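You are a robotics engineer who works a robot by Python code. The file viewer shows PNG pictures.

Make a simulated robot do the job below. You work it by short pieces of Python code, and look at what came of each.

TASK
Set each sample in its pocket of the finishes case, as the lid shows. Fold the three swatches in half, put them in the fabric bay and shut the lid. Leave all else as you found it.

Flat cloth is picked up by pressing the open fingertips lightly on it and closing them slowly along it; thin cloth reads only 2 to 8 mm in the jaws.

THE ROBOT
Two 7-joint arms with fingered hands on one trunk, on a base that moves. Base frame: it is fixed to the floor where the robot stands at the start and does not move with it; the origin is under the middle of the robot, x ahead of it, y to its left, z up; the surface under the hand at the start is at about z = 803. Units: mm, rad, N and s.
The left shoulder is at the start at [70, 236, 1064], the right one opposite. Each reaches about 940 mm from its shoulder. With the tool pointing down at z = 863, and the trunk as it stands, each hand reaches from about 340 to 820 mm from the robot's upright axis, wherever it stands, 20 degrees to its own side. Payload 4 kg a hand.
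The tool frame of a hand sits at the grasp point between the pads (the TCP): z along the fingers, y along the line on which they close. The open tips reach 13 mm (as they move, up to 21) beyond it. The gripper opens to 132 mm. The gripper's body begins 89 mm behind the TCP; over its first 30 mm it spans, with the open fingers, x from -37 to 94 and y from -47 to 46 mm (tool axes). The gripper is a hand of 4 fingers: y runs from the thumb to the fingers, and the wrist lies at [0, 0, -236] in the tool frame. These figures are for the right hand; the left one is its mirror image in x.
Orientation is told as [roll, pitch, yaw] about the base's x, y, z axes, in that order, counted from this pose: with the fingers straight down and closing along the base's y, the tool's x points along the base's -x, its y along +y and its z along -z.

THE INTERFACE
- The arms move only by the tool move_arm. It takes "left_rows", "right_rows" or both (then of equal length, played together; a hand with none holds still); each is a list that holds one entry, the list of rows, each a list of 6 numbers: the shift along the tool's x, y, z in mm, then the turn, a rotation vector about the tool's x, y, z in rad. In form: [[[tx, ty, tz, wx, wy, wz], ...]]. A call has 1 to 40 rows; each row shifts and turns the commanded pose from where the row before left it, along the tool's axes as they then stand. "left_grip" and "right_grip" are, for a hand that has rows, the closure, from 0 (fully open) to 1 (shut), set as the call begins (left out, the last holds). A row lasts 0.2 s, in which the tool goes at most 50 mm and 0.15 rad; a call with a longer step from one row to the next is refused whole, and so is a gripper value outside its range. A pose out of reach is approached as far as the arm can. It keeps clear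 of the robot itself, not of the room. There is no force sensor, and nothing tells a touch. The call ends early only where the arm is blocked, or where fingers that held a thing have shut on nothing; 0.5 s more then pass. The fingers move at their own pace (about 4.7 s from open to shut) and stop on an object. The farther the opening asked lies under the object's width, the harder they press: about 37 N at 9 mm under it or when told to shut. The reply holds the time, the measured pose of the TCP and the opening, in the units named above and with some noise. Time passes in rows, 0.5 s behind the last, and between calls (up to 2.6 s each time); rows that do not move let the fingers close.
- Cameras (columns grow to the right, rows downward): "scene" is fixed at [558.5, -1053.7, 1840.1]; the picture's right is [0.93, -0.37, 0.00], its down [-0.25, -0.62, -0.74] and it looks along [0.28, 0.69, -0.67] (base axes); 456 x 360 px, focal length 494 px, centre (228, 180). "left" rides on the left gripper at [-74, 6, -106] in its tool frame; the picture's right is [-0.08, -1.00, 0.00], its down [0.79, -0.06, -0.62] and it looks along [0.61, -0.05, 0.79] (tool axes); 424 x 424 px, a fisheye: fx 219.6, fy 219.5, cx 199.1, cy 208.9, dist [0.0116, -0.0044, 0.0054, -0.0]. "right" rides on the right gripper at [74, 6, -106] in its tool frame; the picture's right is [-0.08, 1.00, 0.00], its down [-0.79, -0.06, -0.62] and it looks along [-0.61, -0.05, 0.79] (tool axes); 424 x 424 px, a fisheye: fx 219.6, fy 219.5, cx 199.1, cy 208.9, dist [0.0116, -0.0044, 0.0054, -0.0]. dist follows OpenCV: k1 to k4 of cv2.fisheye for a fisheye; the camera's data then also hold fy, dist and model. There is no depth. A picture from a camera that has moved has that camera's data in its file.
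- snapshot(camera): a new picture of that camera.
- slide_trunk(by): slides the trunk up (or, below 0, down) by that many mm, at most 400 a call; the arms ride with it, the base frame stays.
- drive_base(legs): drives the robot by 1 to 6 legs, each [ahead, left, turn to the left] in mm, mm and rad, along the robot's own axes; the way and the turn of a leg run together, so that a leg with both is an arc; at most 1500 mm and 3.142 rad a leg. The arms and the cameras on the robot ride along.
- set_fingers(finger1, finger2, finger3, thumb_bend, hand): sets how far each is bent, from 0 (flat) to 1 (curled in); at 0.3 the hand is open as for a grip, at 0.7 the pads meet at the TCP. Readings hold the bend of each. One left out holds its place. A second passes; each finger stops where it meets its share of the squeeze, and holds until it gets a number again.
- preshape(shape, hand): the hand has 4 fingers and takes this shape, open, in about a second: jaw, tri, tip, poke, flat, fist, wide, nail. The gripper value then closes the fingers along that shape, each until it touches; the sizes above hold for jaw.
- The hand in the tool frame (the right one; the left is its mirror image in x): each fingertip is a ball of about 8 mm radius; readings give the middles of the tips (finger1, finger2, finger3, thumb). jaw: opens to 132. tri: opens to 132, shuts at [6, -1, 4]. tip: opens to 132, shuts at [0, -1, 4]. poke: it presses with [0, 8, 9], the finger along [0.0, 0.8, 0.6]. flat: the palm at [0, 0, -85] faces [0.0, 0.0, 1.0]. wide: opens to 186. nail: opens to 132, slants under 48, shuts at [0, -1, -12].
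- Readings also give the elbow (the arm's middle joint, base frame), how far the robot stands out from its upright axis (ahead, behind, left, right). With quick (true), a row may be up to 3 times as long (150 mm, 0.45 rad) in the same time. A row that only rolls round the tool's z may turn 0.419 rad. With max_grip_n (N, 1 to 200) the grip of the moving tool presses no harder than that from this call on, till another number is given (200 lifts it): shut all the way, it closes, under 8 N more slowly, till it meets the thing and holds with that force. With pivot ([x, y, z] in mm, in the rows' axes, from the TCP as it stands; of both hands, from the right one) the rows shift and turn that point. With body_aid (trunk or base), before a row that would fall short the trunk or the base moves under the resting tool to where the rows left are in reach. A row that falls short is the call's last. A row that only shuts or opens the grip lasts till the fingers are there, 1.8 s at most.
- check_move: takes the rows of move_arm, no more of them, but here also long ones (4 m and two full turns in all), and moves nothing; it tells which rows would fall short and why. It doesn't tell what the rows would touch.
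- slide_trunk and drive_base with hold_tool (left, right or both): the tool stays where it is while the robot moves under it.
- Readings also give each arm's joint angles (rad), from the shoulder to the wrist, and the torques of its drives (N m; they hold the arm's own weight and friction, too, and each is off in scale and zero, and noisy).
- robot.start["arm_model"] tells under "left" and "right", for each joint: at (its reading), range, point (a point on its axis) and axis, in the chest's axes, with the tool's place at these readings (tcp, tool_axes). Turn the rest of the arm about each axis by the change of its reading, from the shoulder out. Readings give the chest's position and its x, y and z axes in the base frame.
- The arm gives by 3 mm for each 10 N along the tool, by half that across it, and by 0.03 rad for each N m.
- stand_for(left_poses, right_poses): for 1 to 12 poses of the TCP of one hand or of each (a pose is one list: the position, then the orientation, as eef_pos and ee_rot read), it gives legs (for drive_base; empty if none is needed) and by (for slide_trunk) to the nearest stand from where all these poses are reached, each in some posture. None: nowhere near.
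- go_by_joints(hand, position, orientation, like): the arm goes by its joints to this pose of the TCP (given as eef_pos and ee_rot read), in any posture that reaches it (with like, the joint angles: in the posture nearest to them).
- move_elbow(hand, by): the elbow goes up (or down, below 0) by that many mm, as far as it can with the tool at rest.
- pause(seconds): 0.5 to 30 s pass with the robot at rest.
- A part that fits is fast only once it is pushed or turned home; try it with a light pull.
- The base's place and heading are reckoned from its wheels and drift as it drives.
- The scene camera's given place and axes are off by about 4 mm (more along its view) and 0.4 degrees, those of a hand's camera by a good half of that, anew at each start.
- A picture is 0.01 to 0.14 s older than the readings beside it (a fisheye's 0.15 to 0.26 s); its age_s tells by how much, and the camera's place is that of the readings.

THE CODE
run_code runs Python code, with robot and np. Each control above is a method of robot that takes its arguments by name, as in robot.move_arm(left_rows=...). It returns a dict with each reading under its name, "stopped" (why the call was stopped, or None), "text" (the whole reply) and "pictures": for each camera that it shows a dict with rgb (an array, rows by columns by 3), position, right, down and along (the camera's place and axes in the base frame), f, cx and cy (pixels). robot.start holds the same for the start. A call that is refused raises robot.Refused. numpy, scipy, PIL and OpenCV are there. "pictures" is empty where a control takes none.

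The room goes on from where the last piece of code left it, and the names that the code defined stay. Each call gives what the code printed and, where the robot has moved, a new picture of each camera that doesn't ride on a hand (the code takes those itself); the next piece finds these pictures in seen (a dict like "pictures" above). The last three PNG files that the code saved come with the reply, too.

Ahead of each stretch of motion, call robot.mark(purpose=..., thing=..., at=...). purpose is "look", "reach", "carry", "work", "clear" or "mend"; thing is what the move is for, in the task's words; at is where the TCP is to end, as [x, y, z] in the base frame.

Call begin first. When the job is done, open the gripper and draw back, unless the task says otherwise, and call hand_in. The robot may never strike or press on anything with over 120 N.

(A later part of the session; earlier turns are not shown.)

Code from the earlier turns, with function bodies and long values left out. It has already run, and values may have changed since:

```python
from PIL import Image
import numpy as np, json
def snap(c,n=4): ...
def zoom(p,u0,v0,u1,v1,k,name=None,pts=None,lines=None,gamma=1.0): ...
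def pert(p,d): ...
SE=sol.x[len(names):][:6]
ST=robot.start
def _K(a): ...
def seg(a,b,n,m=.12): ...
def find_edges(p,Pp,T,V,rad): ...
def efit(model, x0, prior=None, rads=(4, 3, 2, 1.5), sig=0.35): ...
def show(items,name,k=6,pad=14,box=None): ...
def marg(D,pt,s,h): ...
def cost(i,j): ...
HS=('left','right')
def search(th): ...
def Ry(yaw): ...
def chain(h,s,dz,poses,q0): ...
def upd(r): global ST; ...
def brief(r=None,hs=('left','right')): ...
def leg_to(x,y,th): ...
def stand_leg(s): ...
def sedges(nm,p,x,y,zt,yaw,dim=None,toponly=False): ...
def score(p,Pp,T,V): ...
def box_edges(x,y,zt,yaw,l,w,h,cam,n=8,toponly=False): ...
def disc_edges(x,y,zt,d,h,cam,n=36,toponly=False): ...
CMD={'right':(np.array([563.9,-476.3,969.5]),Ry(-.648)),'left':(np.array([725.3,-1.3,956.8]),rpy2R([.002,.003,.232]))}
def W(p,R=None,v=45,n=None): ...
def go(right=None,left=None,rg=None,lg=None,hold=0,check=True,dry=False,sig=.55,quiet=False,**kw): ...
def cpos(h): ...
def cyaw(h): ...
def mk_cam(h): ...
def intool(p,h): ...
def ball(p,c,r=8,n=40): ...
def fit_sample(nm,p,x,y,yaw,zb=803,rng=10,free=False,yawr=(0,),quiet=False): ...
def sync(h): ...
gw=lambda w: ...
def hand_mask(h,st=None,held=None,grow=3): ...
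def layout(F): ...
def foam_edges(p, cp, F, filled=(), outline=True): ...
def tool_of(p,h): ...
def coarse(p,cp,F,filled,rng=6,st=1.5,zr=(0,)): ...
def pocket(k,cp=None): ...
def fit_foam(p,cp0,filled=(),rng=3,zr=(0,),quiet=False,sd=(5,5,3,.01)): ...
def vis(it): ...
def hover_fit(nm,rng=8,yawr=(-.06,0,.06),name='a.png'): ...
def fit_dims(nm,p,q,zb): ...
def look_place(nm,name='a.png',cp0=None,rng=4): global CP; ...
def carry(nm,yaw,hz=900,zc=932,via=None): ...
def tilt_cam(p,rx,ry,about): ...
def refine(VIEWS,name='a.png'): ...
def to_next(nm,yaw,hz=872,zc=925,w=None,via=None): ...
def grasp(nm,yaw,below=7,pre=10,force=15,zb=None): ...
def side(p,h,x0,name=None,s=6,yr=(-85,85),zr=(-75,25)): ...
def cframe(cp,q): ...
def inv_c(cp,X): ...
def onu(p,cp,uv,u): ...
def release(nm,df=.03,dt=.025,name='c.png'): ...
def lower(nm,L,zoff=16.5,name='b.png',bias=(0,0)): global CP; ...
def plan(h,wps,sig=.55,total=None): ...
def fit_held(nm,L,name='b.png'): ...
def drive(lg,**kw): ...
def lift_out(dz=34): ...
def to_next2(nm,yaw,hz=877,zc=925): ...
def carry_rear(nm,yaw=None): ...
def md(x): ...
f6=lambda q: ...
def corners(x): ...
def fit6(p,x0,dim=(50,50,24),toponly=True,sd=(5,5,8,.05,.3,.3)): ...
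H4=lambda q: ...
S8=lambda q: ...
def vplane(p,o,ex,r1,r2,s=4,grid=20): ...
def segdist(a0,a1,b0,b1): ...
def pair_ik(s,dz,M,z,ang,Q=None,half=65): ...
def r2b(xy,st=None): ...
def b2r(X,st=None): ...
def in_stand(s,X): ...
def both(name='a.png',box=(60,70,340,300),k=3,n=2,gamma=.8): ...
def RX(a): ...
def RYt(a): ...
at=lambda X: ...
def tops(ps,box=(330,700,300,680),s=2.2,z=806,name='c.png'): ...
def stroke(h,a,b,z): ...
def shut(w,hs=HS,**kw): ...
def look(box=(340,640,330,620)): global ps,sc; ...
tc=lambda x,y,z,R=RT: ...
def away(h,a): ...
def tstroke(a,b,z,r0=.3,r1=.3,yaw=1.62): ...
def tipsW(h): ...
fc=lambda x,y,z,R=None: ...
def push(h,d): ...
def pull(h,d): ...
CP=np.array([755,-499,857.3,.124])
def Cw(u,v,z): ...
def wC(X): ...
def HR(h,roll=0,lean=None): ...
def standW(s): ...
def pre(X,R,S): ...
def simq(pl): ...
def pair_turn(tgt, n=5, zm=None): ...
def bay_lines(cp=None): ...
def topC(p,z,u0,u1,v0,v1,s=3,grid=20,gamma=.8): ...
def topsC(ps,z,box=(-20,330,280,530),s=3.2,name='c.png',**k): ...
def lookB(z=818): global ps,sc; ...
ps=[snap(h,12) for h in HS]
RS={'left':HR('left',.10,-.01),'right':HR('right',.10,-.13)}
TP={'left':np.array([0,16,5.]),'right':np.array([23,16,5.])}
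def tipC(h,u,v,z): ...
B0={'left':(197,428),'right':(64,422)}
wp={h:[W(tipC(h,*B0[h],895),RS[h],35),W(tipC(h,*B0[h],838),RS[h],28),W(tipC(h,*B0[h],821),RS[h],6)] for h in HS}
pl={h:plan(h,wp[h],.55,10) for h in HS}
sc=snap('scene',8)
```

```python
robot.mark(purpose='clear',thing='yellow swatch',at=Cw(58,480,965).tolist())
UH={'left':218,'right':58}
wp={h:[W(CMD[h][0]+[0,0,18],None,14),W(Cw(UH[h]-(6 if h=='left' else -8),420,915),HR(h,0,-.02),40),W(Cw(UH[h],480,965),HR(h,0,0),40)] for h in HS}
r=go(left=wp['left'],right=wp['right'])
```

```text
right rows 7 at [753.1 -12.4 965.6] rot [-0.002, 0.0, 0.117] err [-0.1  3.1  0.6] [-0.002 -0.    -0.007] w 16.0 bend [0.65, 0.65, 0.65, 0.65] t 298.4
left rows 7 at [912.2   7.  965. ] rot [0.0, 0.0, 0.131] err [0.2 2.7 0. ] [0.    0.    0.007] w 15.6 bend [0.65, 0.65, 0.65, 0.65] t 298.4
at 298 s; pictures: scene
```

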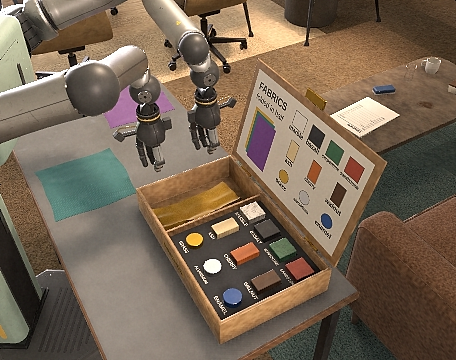

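```python
ps=[snap(h,8) for h in HS]
topsC(ps,818,(-10,310,300,510),3.5)
Image.fromarray(np.concatenate([np.array(zoom(p,0,0,424,340,2,gamma=.85)) for p in ps],1)).save('b.png')
sc=snap('scene',12); zoom(sc,30,130,250,240,7,'a.png',gamma=.8)
```

```text
at 298 s; pictures: c.png, b.png, a.png
```

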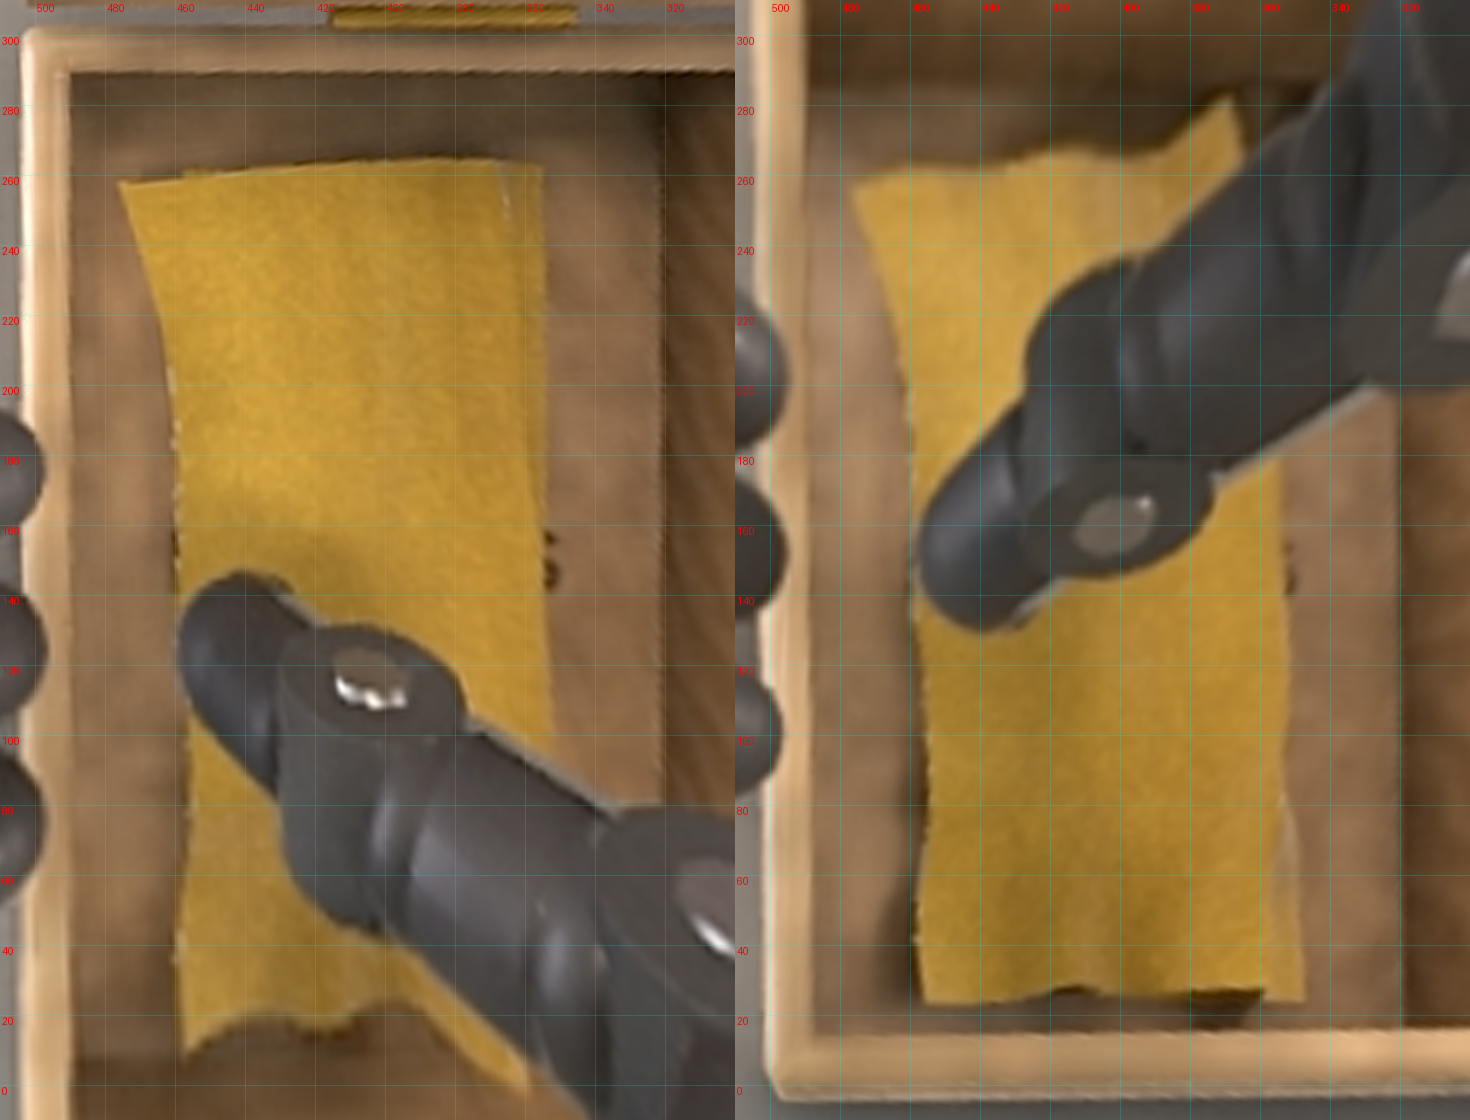

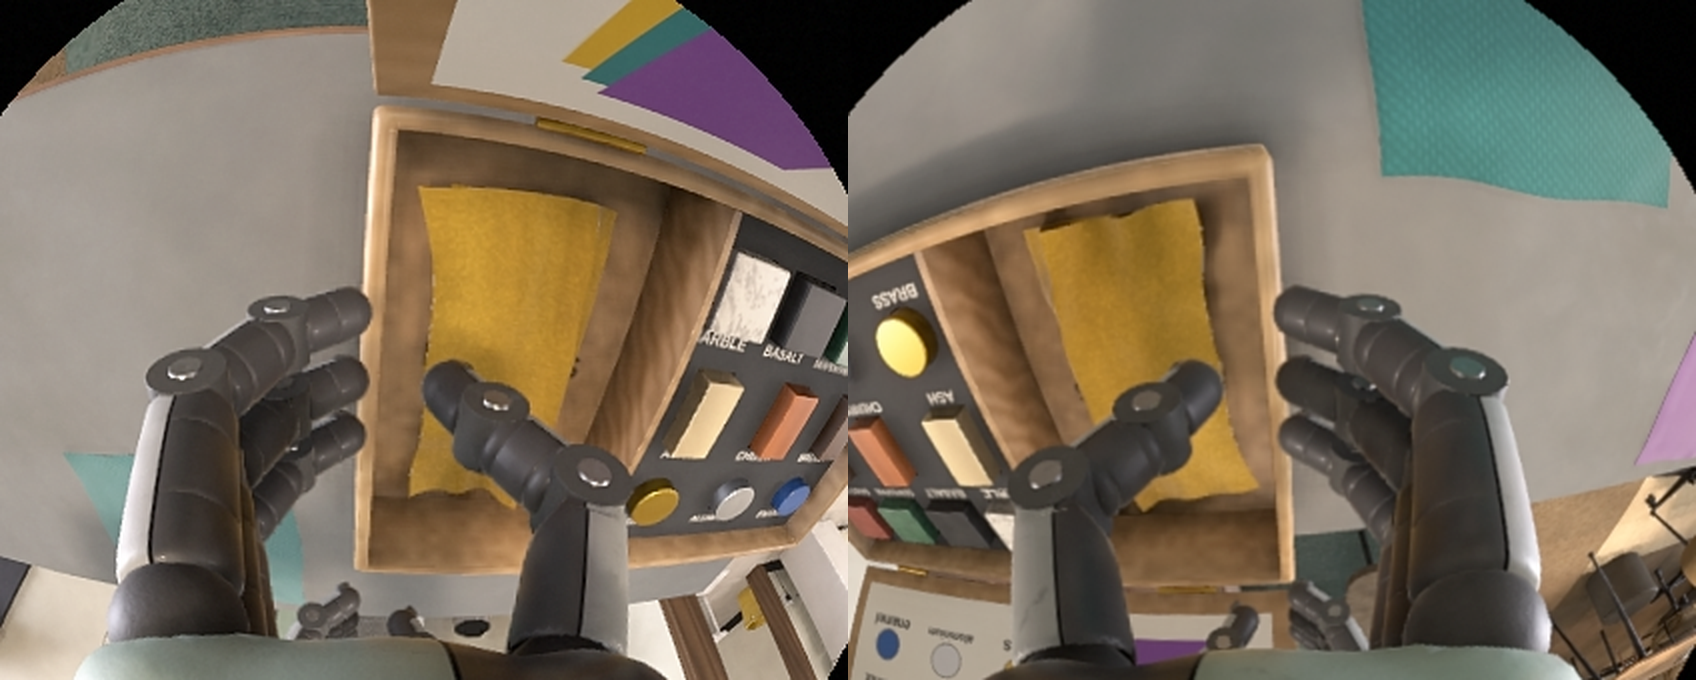

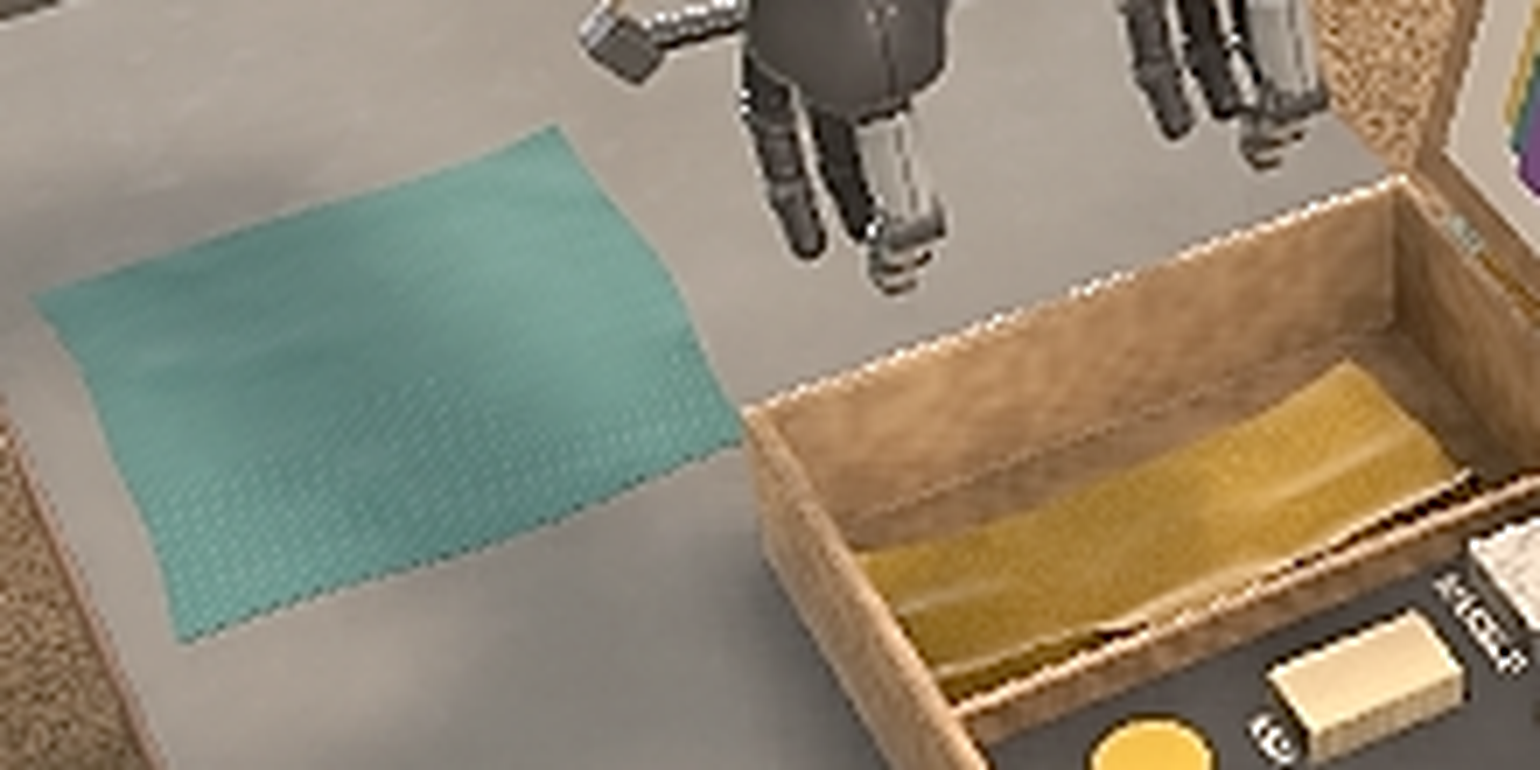

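```python
topsC([ps[1],pert(sc,SE)],806,(-270,60,520,860),2.4,name='a.png',gamma=1.)
print(wC(np.array([[698,64,0],[667,309,0],[419,278,0],[450,33,0.]])))
print(wC(np.array([[693,416,0],[660,662,0],[908,692,0],[942,447,0.]])))
print(wC(np.array([*ST['robot x, y, heading'][:2],0])),ST['robot x, y, heading'][2]-CP[3])
```

```text
[[  13.07088739  565.7271002     0.        ]
 [  12.61111619  812.68010911    0.        ]
 [-237.31885826  812.59138533    0.        ]
 [-236.85908706  565.63837642    0.        ]]
[[  51.64550885  915.64280231    0.        ]
 [  49.32477643 1163.83549801    0.        ]
 [ 299.13106841 1162.93189995    0.        ]
 [ 302.56780515  915.60784361    0.        ]]
[-347.4444433   659.13371847    0.        ] -0.5329999999999999
at 298 s; pictures: a.png
```

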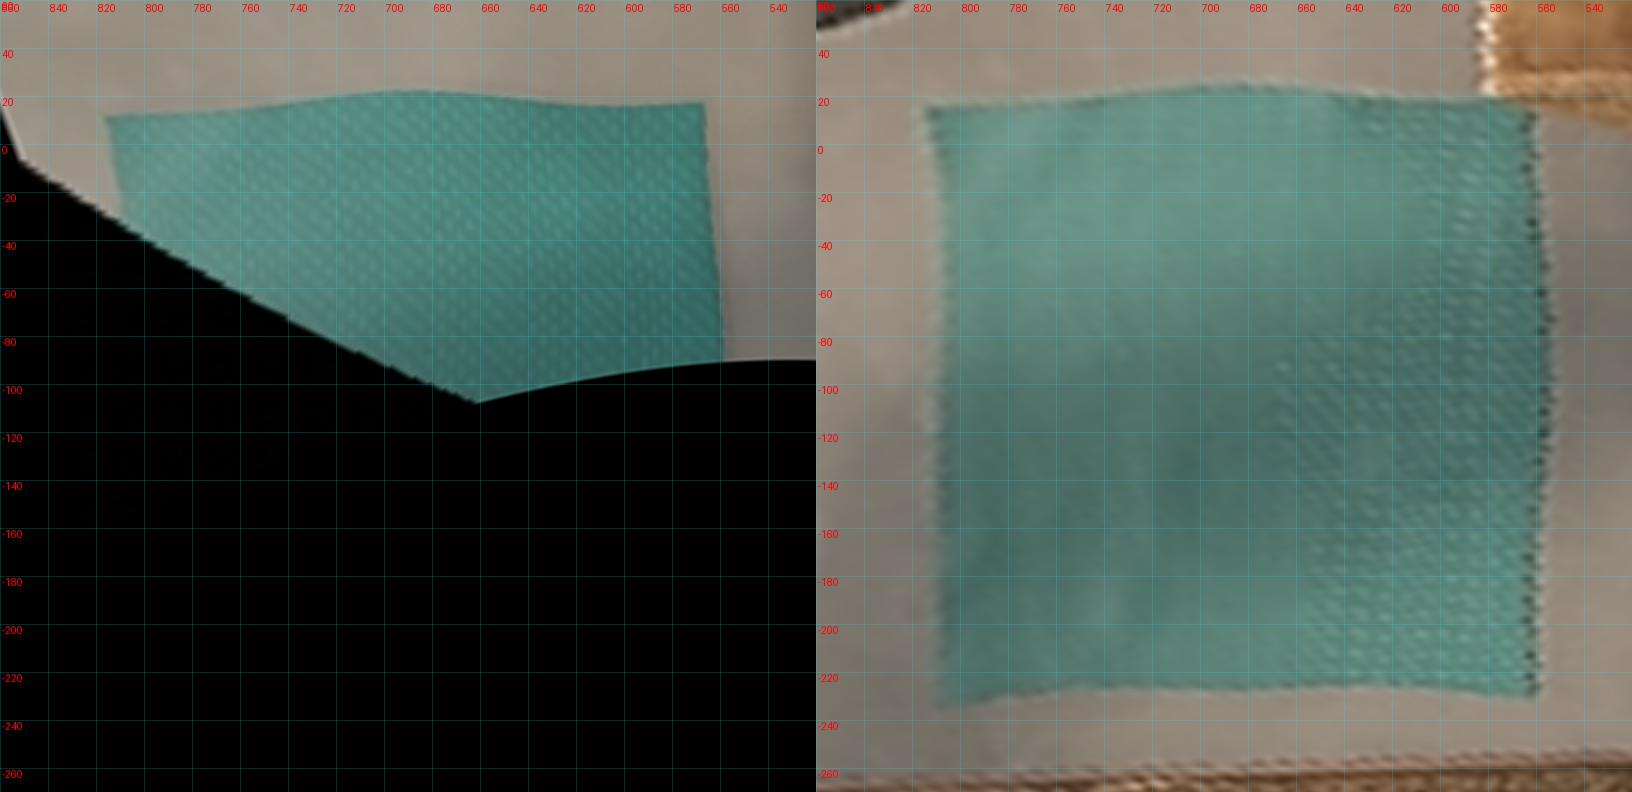

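```python
robot.mark(purpose='reach',thing='teal swatch',at=Cw(-192,710,816).tolist())
S=standW((-596,884,-.54)); drive(leg_to(*S))
RG={'left':HR('left',-.034,0),'right':HR('right',-.028,0)}
PK={'left':(-30,709),'right':(-192,709)}
r=go(left=[W(Cw(*PK['left'],856),RG['left'],16)],right=[W(Cw(*PK['right'],856),RG['right'],16)],lg=gw(93),rg=gw(93),hold=4)
for h in HS: print(h,np.round(wC(tipsW(h)),1).tolist())
```

```text
left [639.7, 196.8, 965.8] [-0.002, -0.002, 0.127] cmd rot [0.    0.    0.125] w 15.6
right [480.7, 177.6, 966.0] [0.0, 0.002, 0.115] cmd rot [0.    0.    0.125] w 16.0
base [53.7, 300.0, -0.408] t 300.4
right rows 13 at [477.3 179.3 855.6] rot [0.028, 0.005, 0.113] err [ 0.5 -1.5 -0.4] [-0.001  0.005 -0.011] w 91.8 bend [0.42, 0.42, 0.42, 0.43] t 303.1
left rows 13 at [638.9 199.3 855. ] rot [0.033, 0.003, 0.127] err [ 1.4 -1.5 -1. ] [-0.001  0.003  0.003] w 91.8 bend [0.42, 0.42, 0.42, 0.42] t 303.1
left [[-5.5, 762.2, 851.9], [-29.3, 761.6, 850.3], [-51.4, 761.4, 851.6], [-28.7, 651.5, 848.5]]
right [[-214.5, 762.2, 851.2], [-191.0, 761.7, 852.1], [-167.8, 761.2, 850.9], [-192.3, 651.8, 850.1]]
at 303 s; pictures: scene
```

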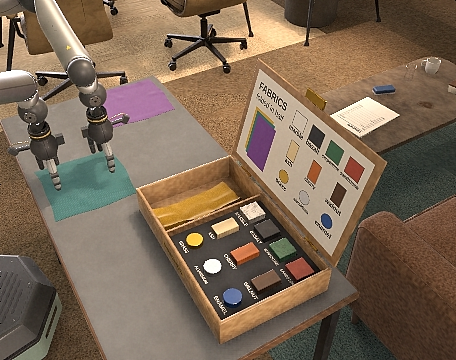

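```python
def lookT(box=(-260,50,540,840),sb=(20,110,160,240),s=2.9):
    global ps,sc
    ps=[snap(h,6) for h in HS]
    Image.fromarray(np.concatenate([np.array(zoom(p,90,90,310,330,4,gamma=.9)) for p in ps],1)).save('b.png')
    topsC(ps,806,box,s,gamma=.9)
    sc=snap('scene',8); zoom(sc,*sb,7,'a.png',gamma=.9)
lookT()
```

```text
at 303 s; pictures: b.png, c.png, a.png
```

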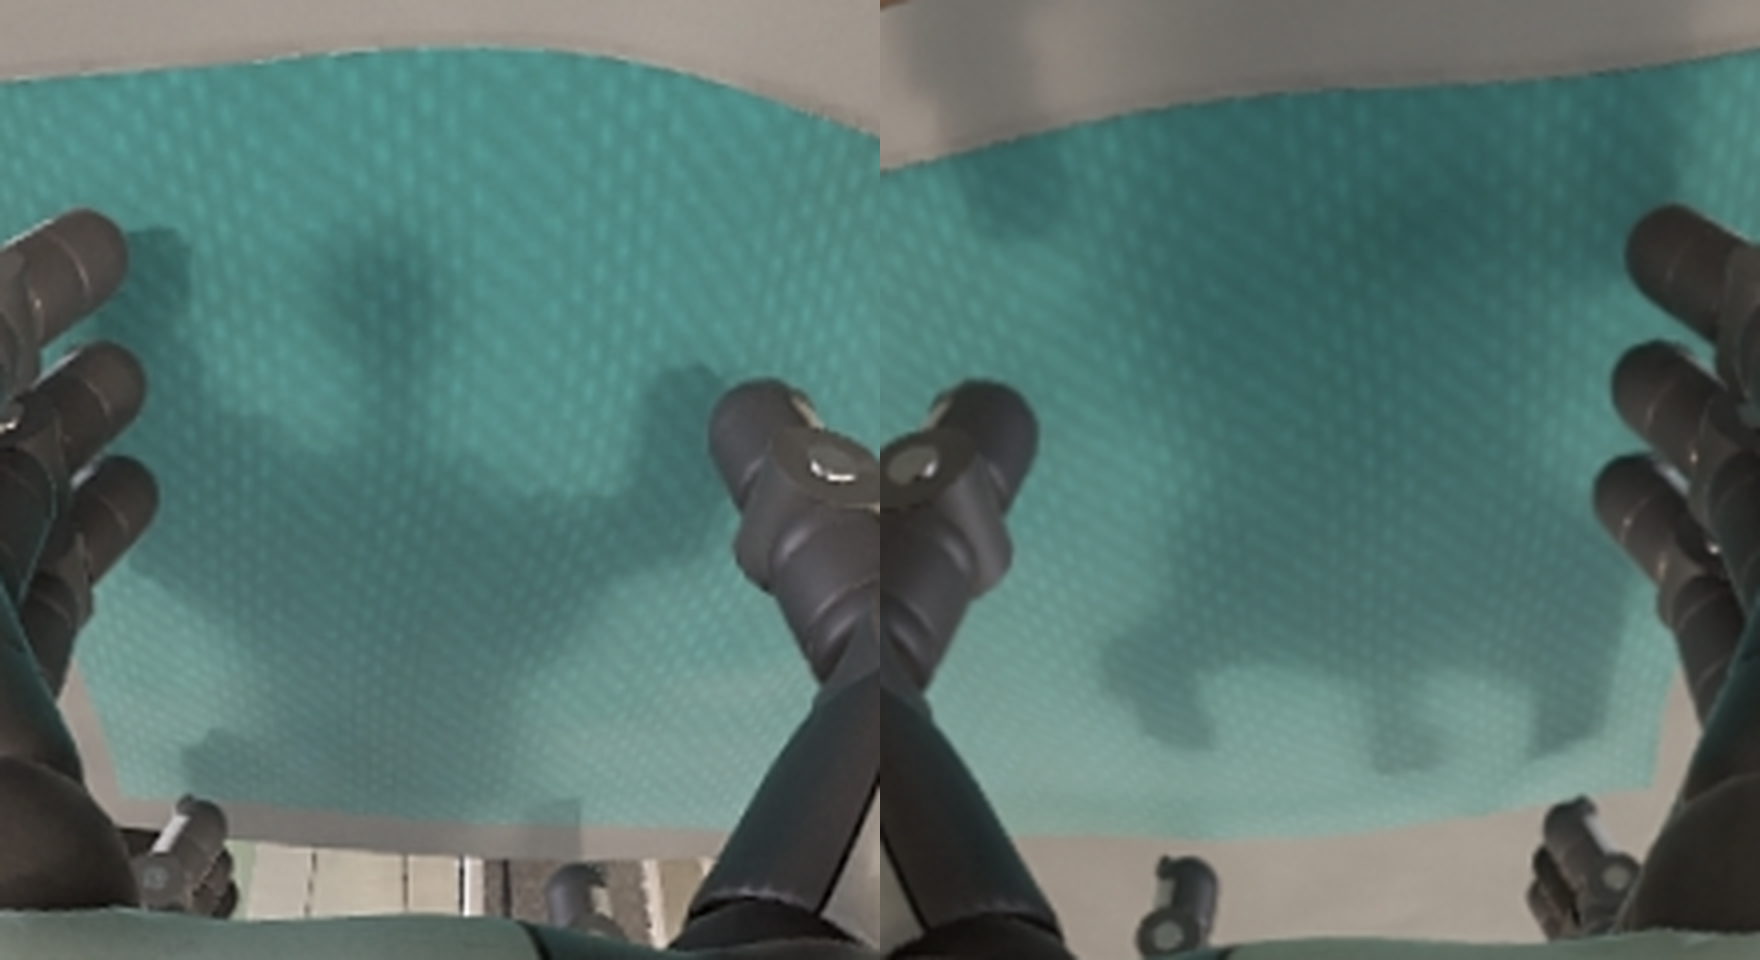

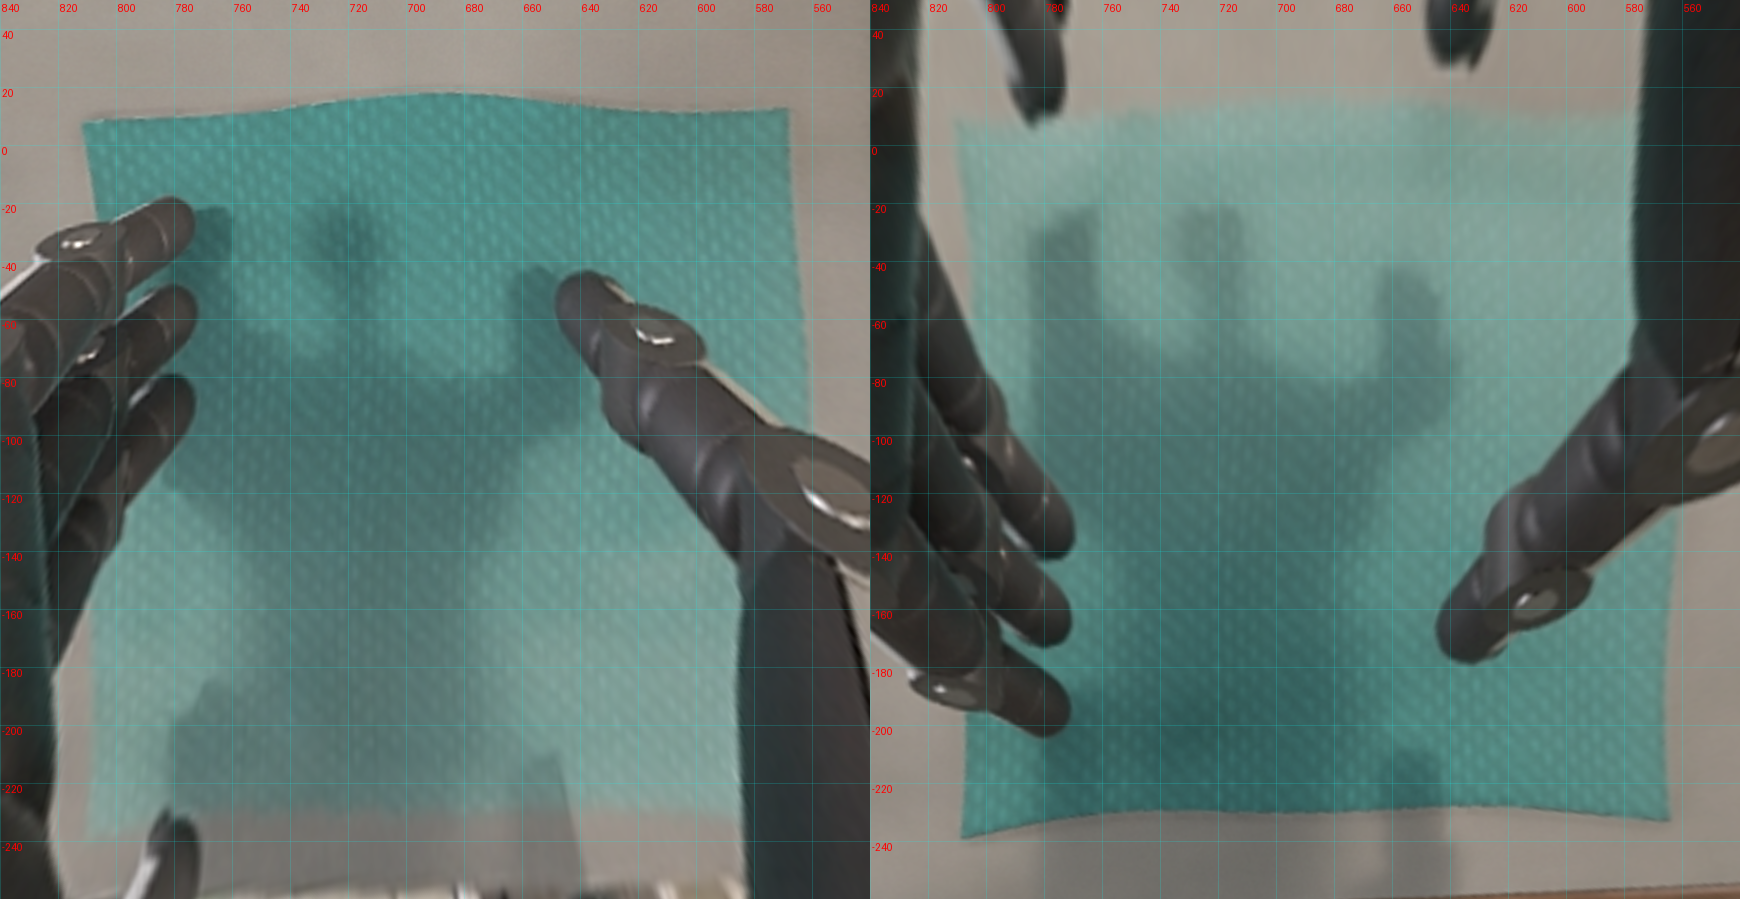

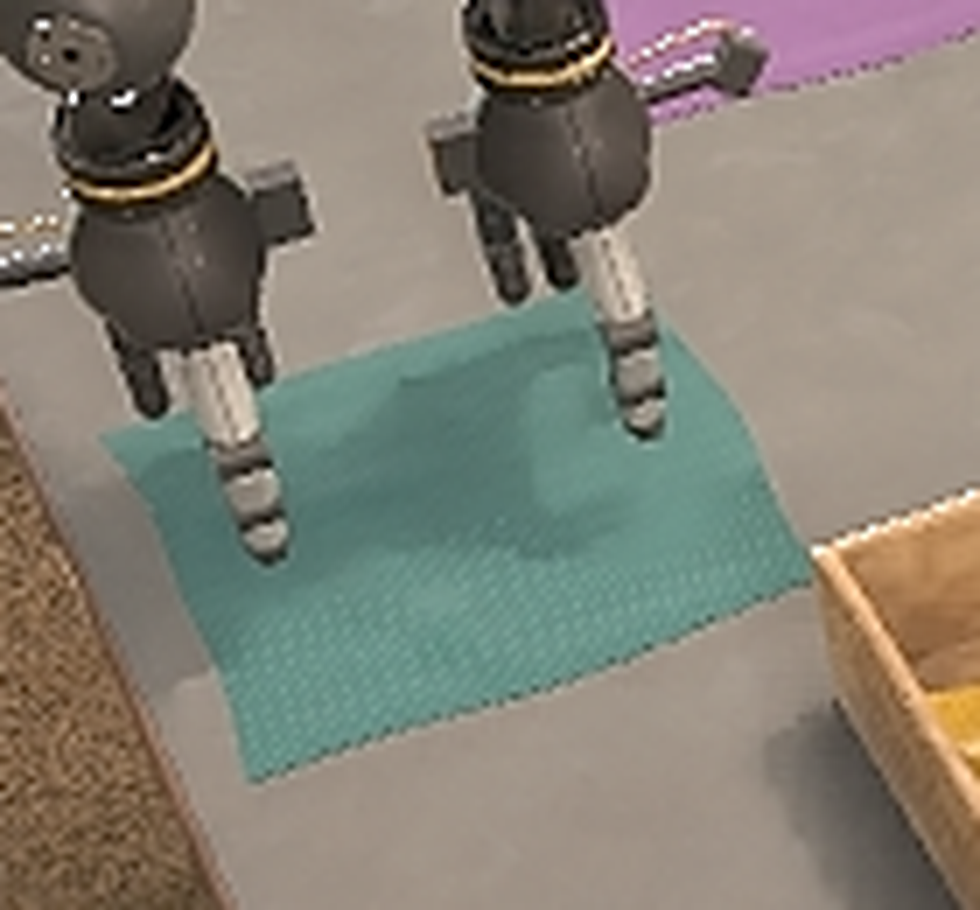

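```python
for h in HS: upd(robot.set_fingers(finger1=.7,finger2=.7,finger3=.7,hand=h))
PK={'left':(-32,710.5),'right':(-193,712)}
RG={'left':HR('left',-.028,0),'right':HR('right',-.026,0)}
r=go(left=[W(Cw(*PK['left'],828),RG['left'],16),W(Cw(*PK['left'],817.5),RG['left'],5)],right=[W(Cw(*PK['right'],828),RG['right'],16),W(Cw(*PK['right'],816.8),RG['right'],5)])
for h in HS: print(h,np.round(wC(tipsW(h)),1).tolist(),ST[h+'_joint torques'])
```

```text
right rows 6 at [475.8 184.5 819.3] rot [0.031, 0.002, 0.115] err [0.4 0.8 2.5] [ 0.005  0.003 -0.009] w 53.8 bend [0.7, 0.68, 0.7, 0.43] t 307.2
left rows 6 at [636.2 200.6 820. ] rot [0.023, -0.002, 0.129] err [ 0.8 -1.5  2.5] [-0.005 -0.003  0.005] w 52.8 bend [0.7, 0.7, 0.7, 0.44] t 307.2
left [[-8.3, 717.2, 814.9], [-31.9, 716.4, 815.1], [-54.5, 717.0, 815.0], [-31.1, 653.1, 814.0]] [19.22, -0.09, 9.19, -0.88, -0.12, -0.34, -0.04]
right [[-214.7, 721.1, 814.5], [-192.9, 724.0, 813.2], [-169.6, 720.5, 813.9], [-192.6, 656.0, 813.8]] [17.95, 1.05, 5.64, -1.21, -0.79, -0.34, 0.02]
at 307 s; pictures: scene
```

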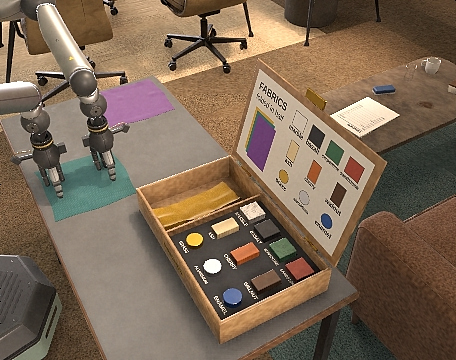

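```python
robot.mark(purpose='work',thing='teal swatch',at=Cw(-193,712,817).tolist())
upd(robot.set_fingers(thumb_bend=.62,hand='right'))
for h in HS: print(h,ST[h+'_eef_pos'],ST[h+'_bend'],np.round(wC(tipsW(h)),1).tolist(),ST['time_s'])
```

```text
left [636.3, 200.2, 820.0] [0.7, 0.7, 0.69, 0.44] [[-8.2, 716.8, 815.0], [-31.4, 717.9, 815.6], [-54.2, 717.7, 814.2], [-31.1, 652.7, 813.9]] 308.5
right [476.9, 179.0, 819.7] [0.7, 0.7, 0.7, 0.56] [[-214.3, 715.4, 814.8], [-192.6, 716.1, 814.8], [-169.1, 714.8, 814.1], [-192.7, 670.6, 814.5]] 308.5
at 309 s; pictures: scene
```

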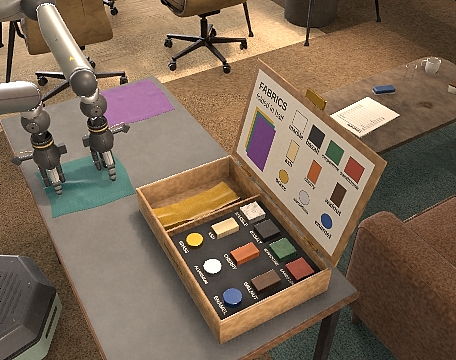

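```python
lookT()
```

```text
at 309 s; pictures: b.png, c.png, a.png
```

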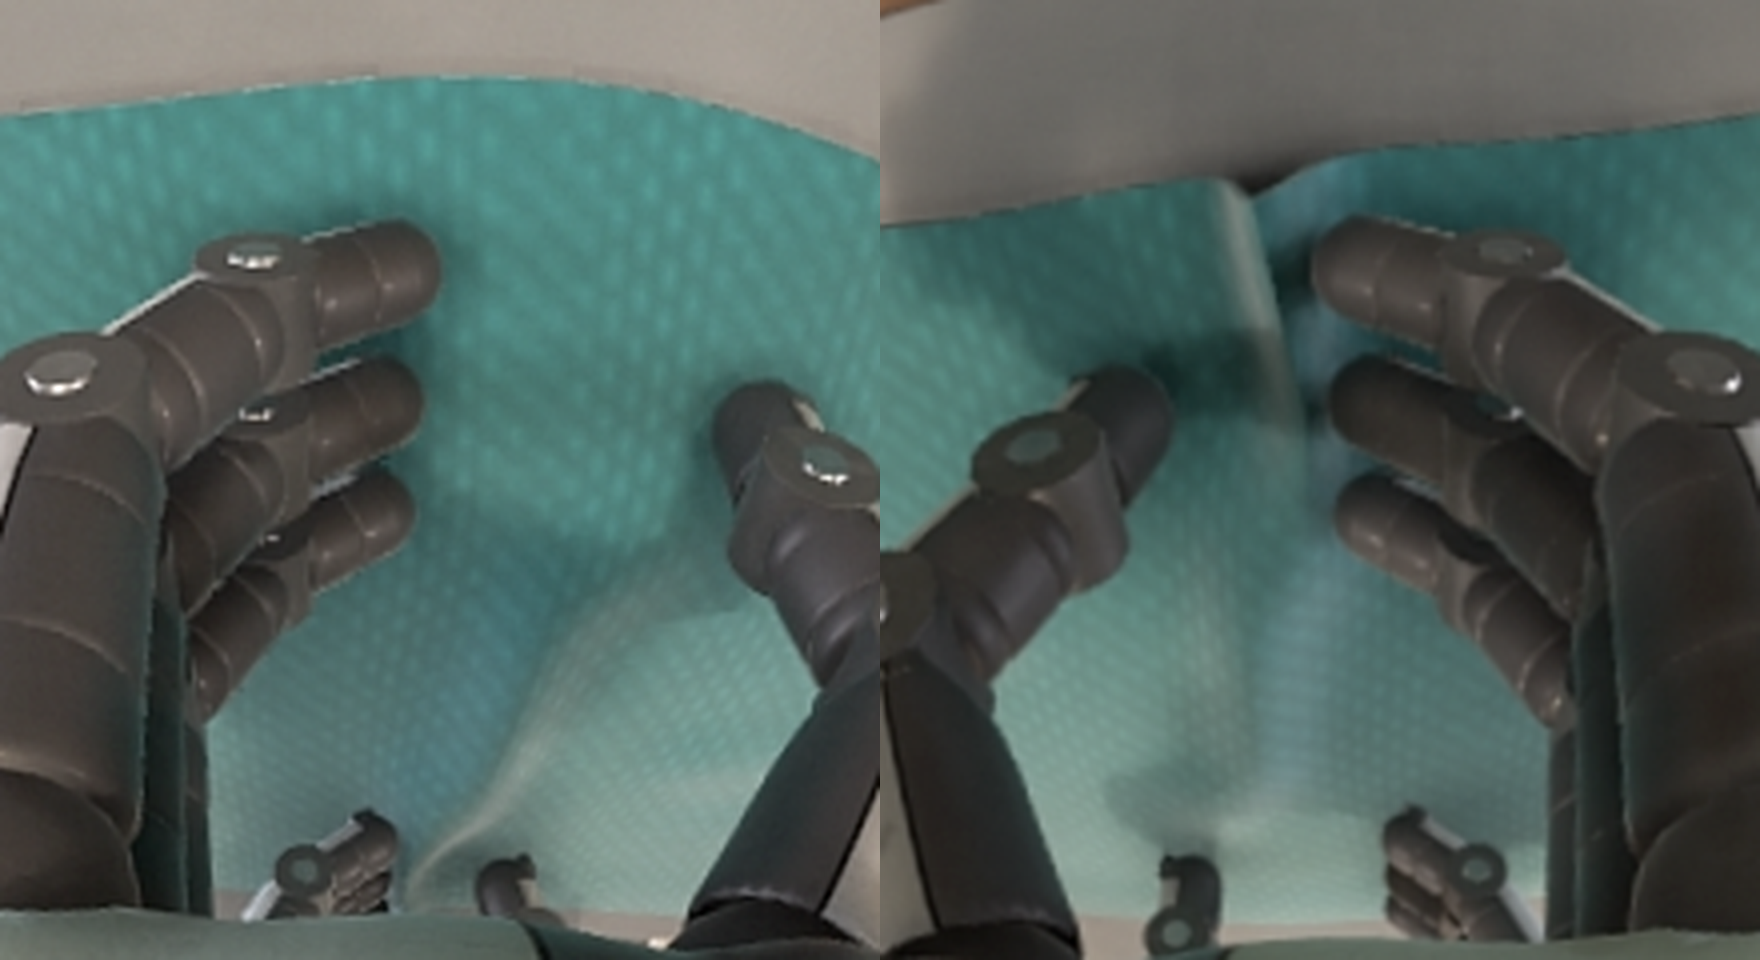

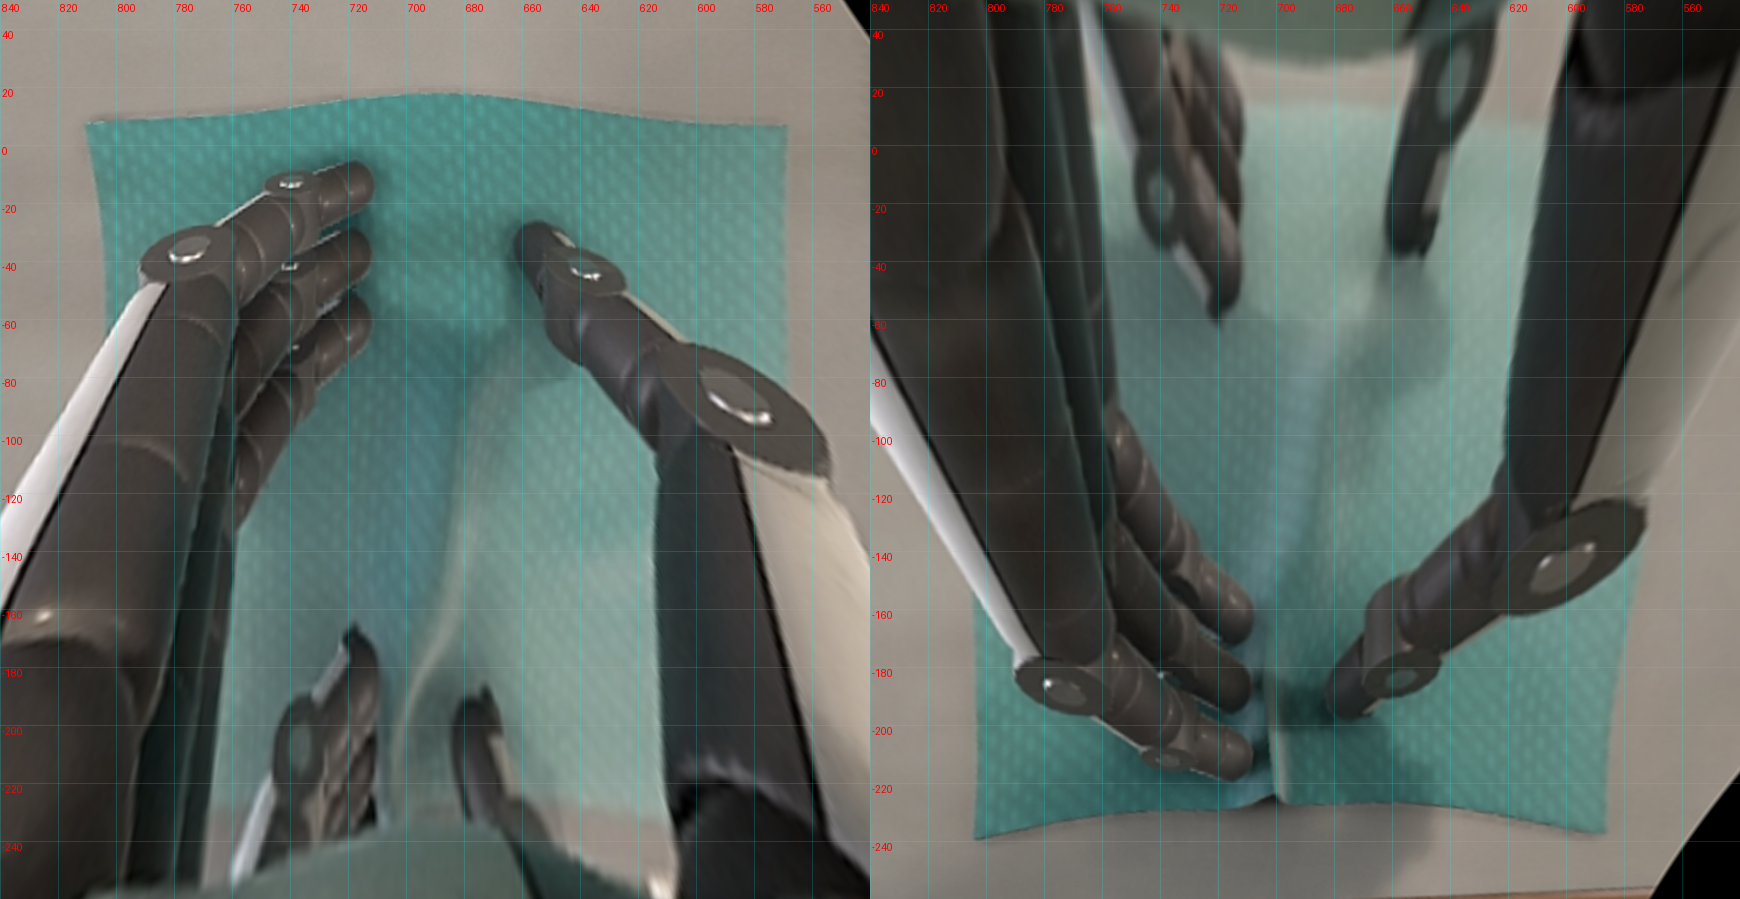

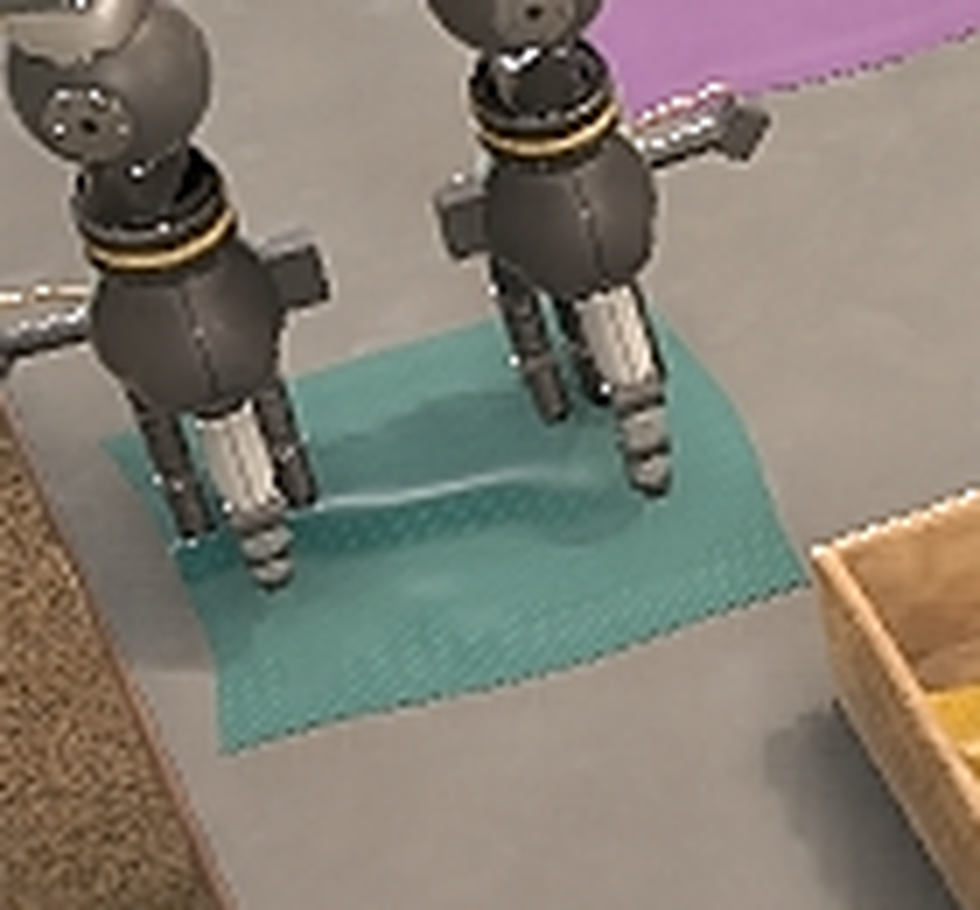

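```python
import inspect
lookT()
brief()
for h in HS: print(h, np.round([wC(t) for t in tipsW(h)],1))
```

```text
left [636.3, 200.2, 820.0] [0.025, -0.002, 0.128] w 52.8 bend [0.7, 0.7, 0.69, 0.44] q [1.669, 0.311, -2.175, 1.419, -1.038, 0.173, -1.478]
right [476.9, 179.0, 819.7] [0.012, 0.003, 0.112] w 34.6 bend [0.7, 0.7, 0.7, 0.56] q [1.653, -0.044, -2.084, 1.634, -1.04, 0.056, 1.147]
t 308.5 base [53.7, 299.9, -0.408] chest [58.5, 300.0, 1260.0]
left [[ -8.2 716.8 815. ]
 [-31.4 717.9 815.6]
 [-54.2 717.7 814.2]
 [-31.1 652.7 813.9]]
right [[-214.3  715.4  814.8]
 [-192.6  716.1  814.8]
 [-169.1  714.8  814.1]
 [-192.7  670.6  814.5]]
at 309 s; pictures: b.png, c.png, a.png
```

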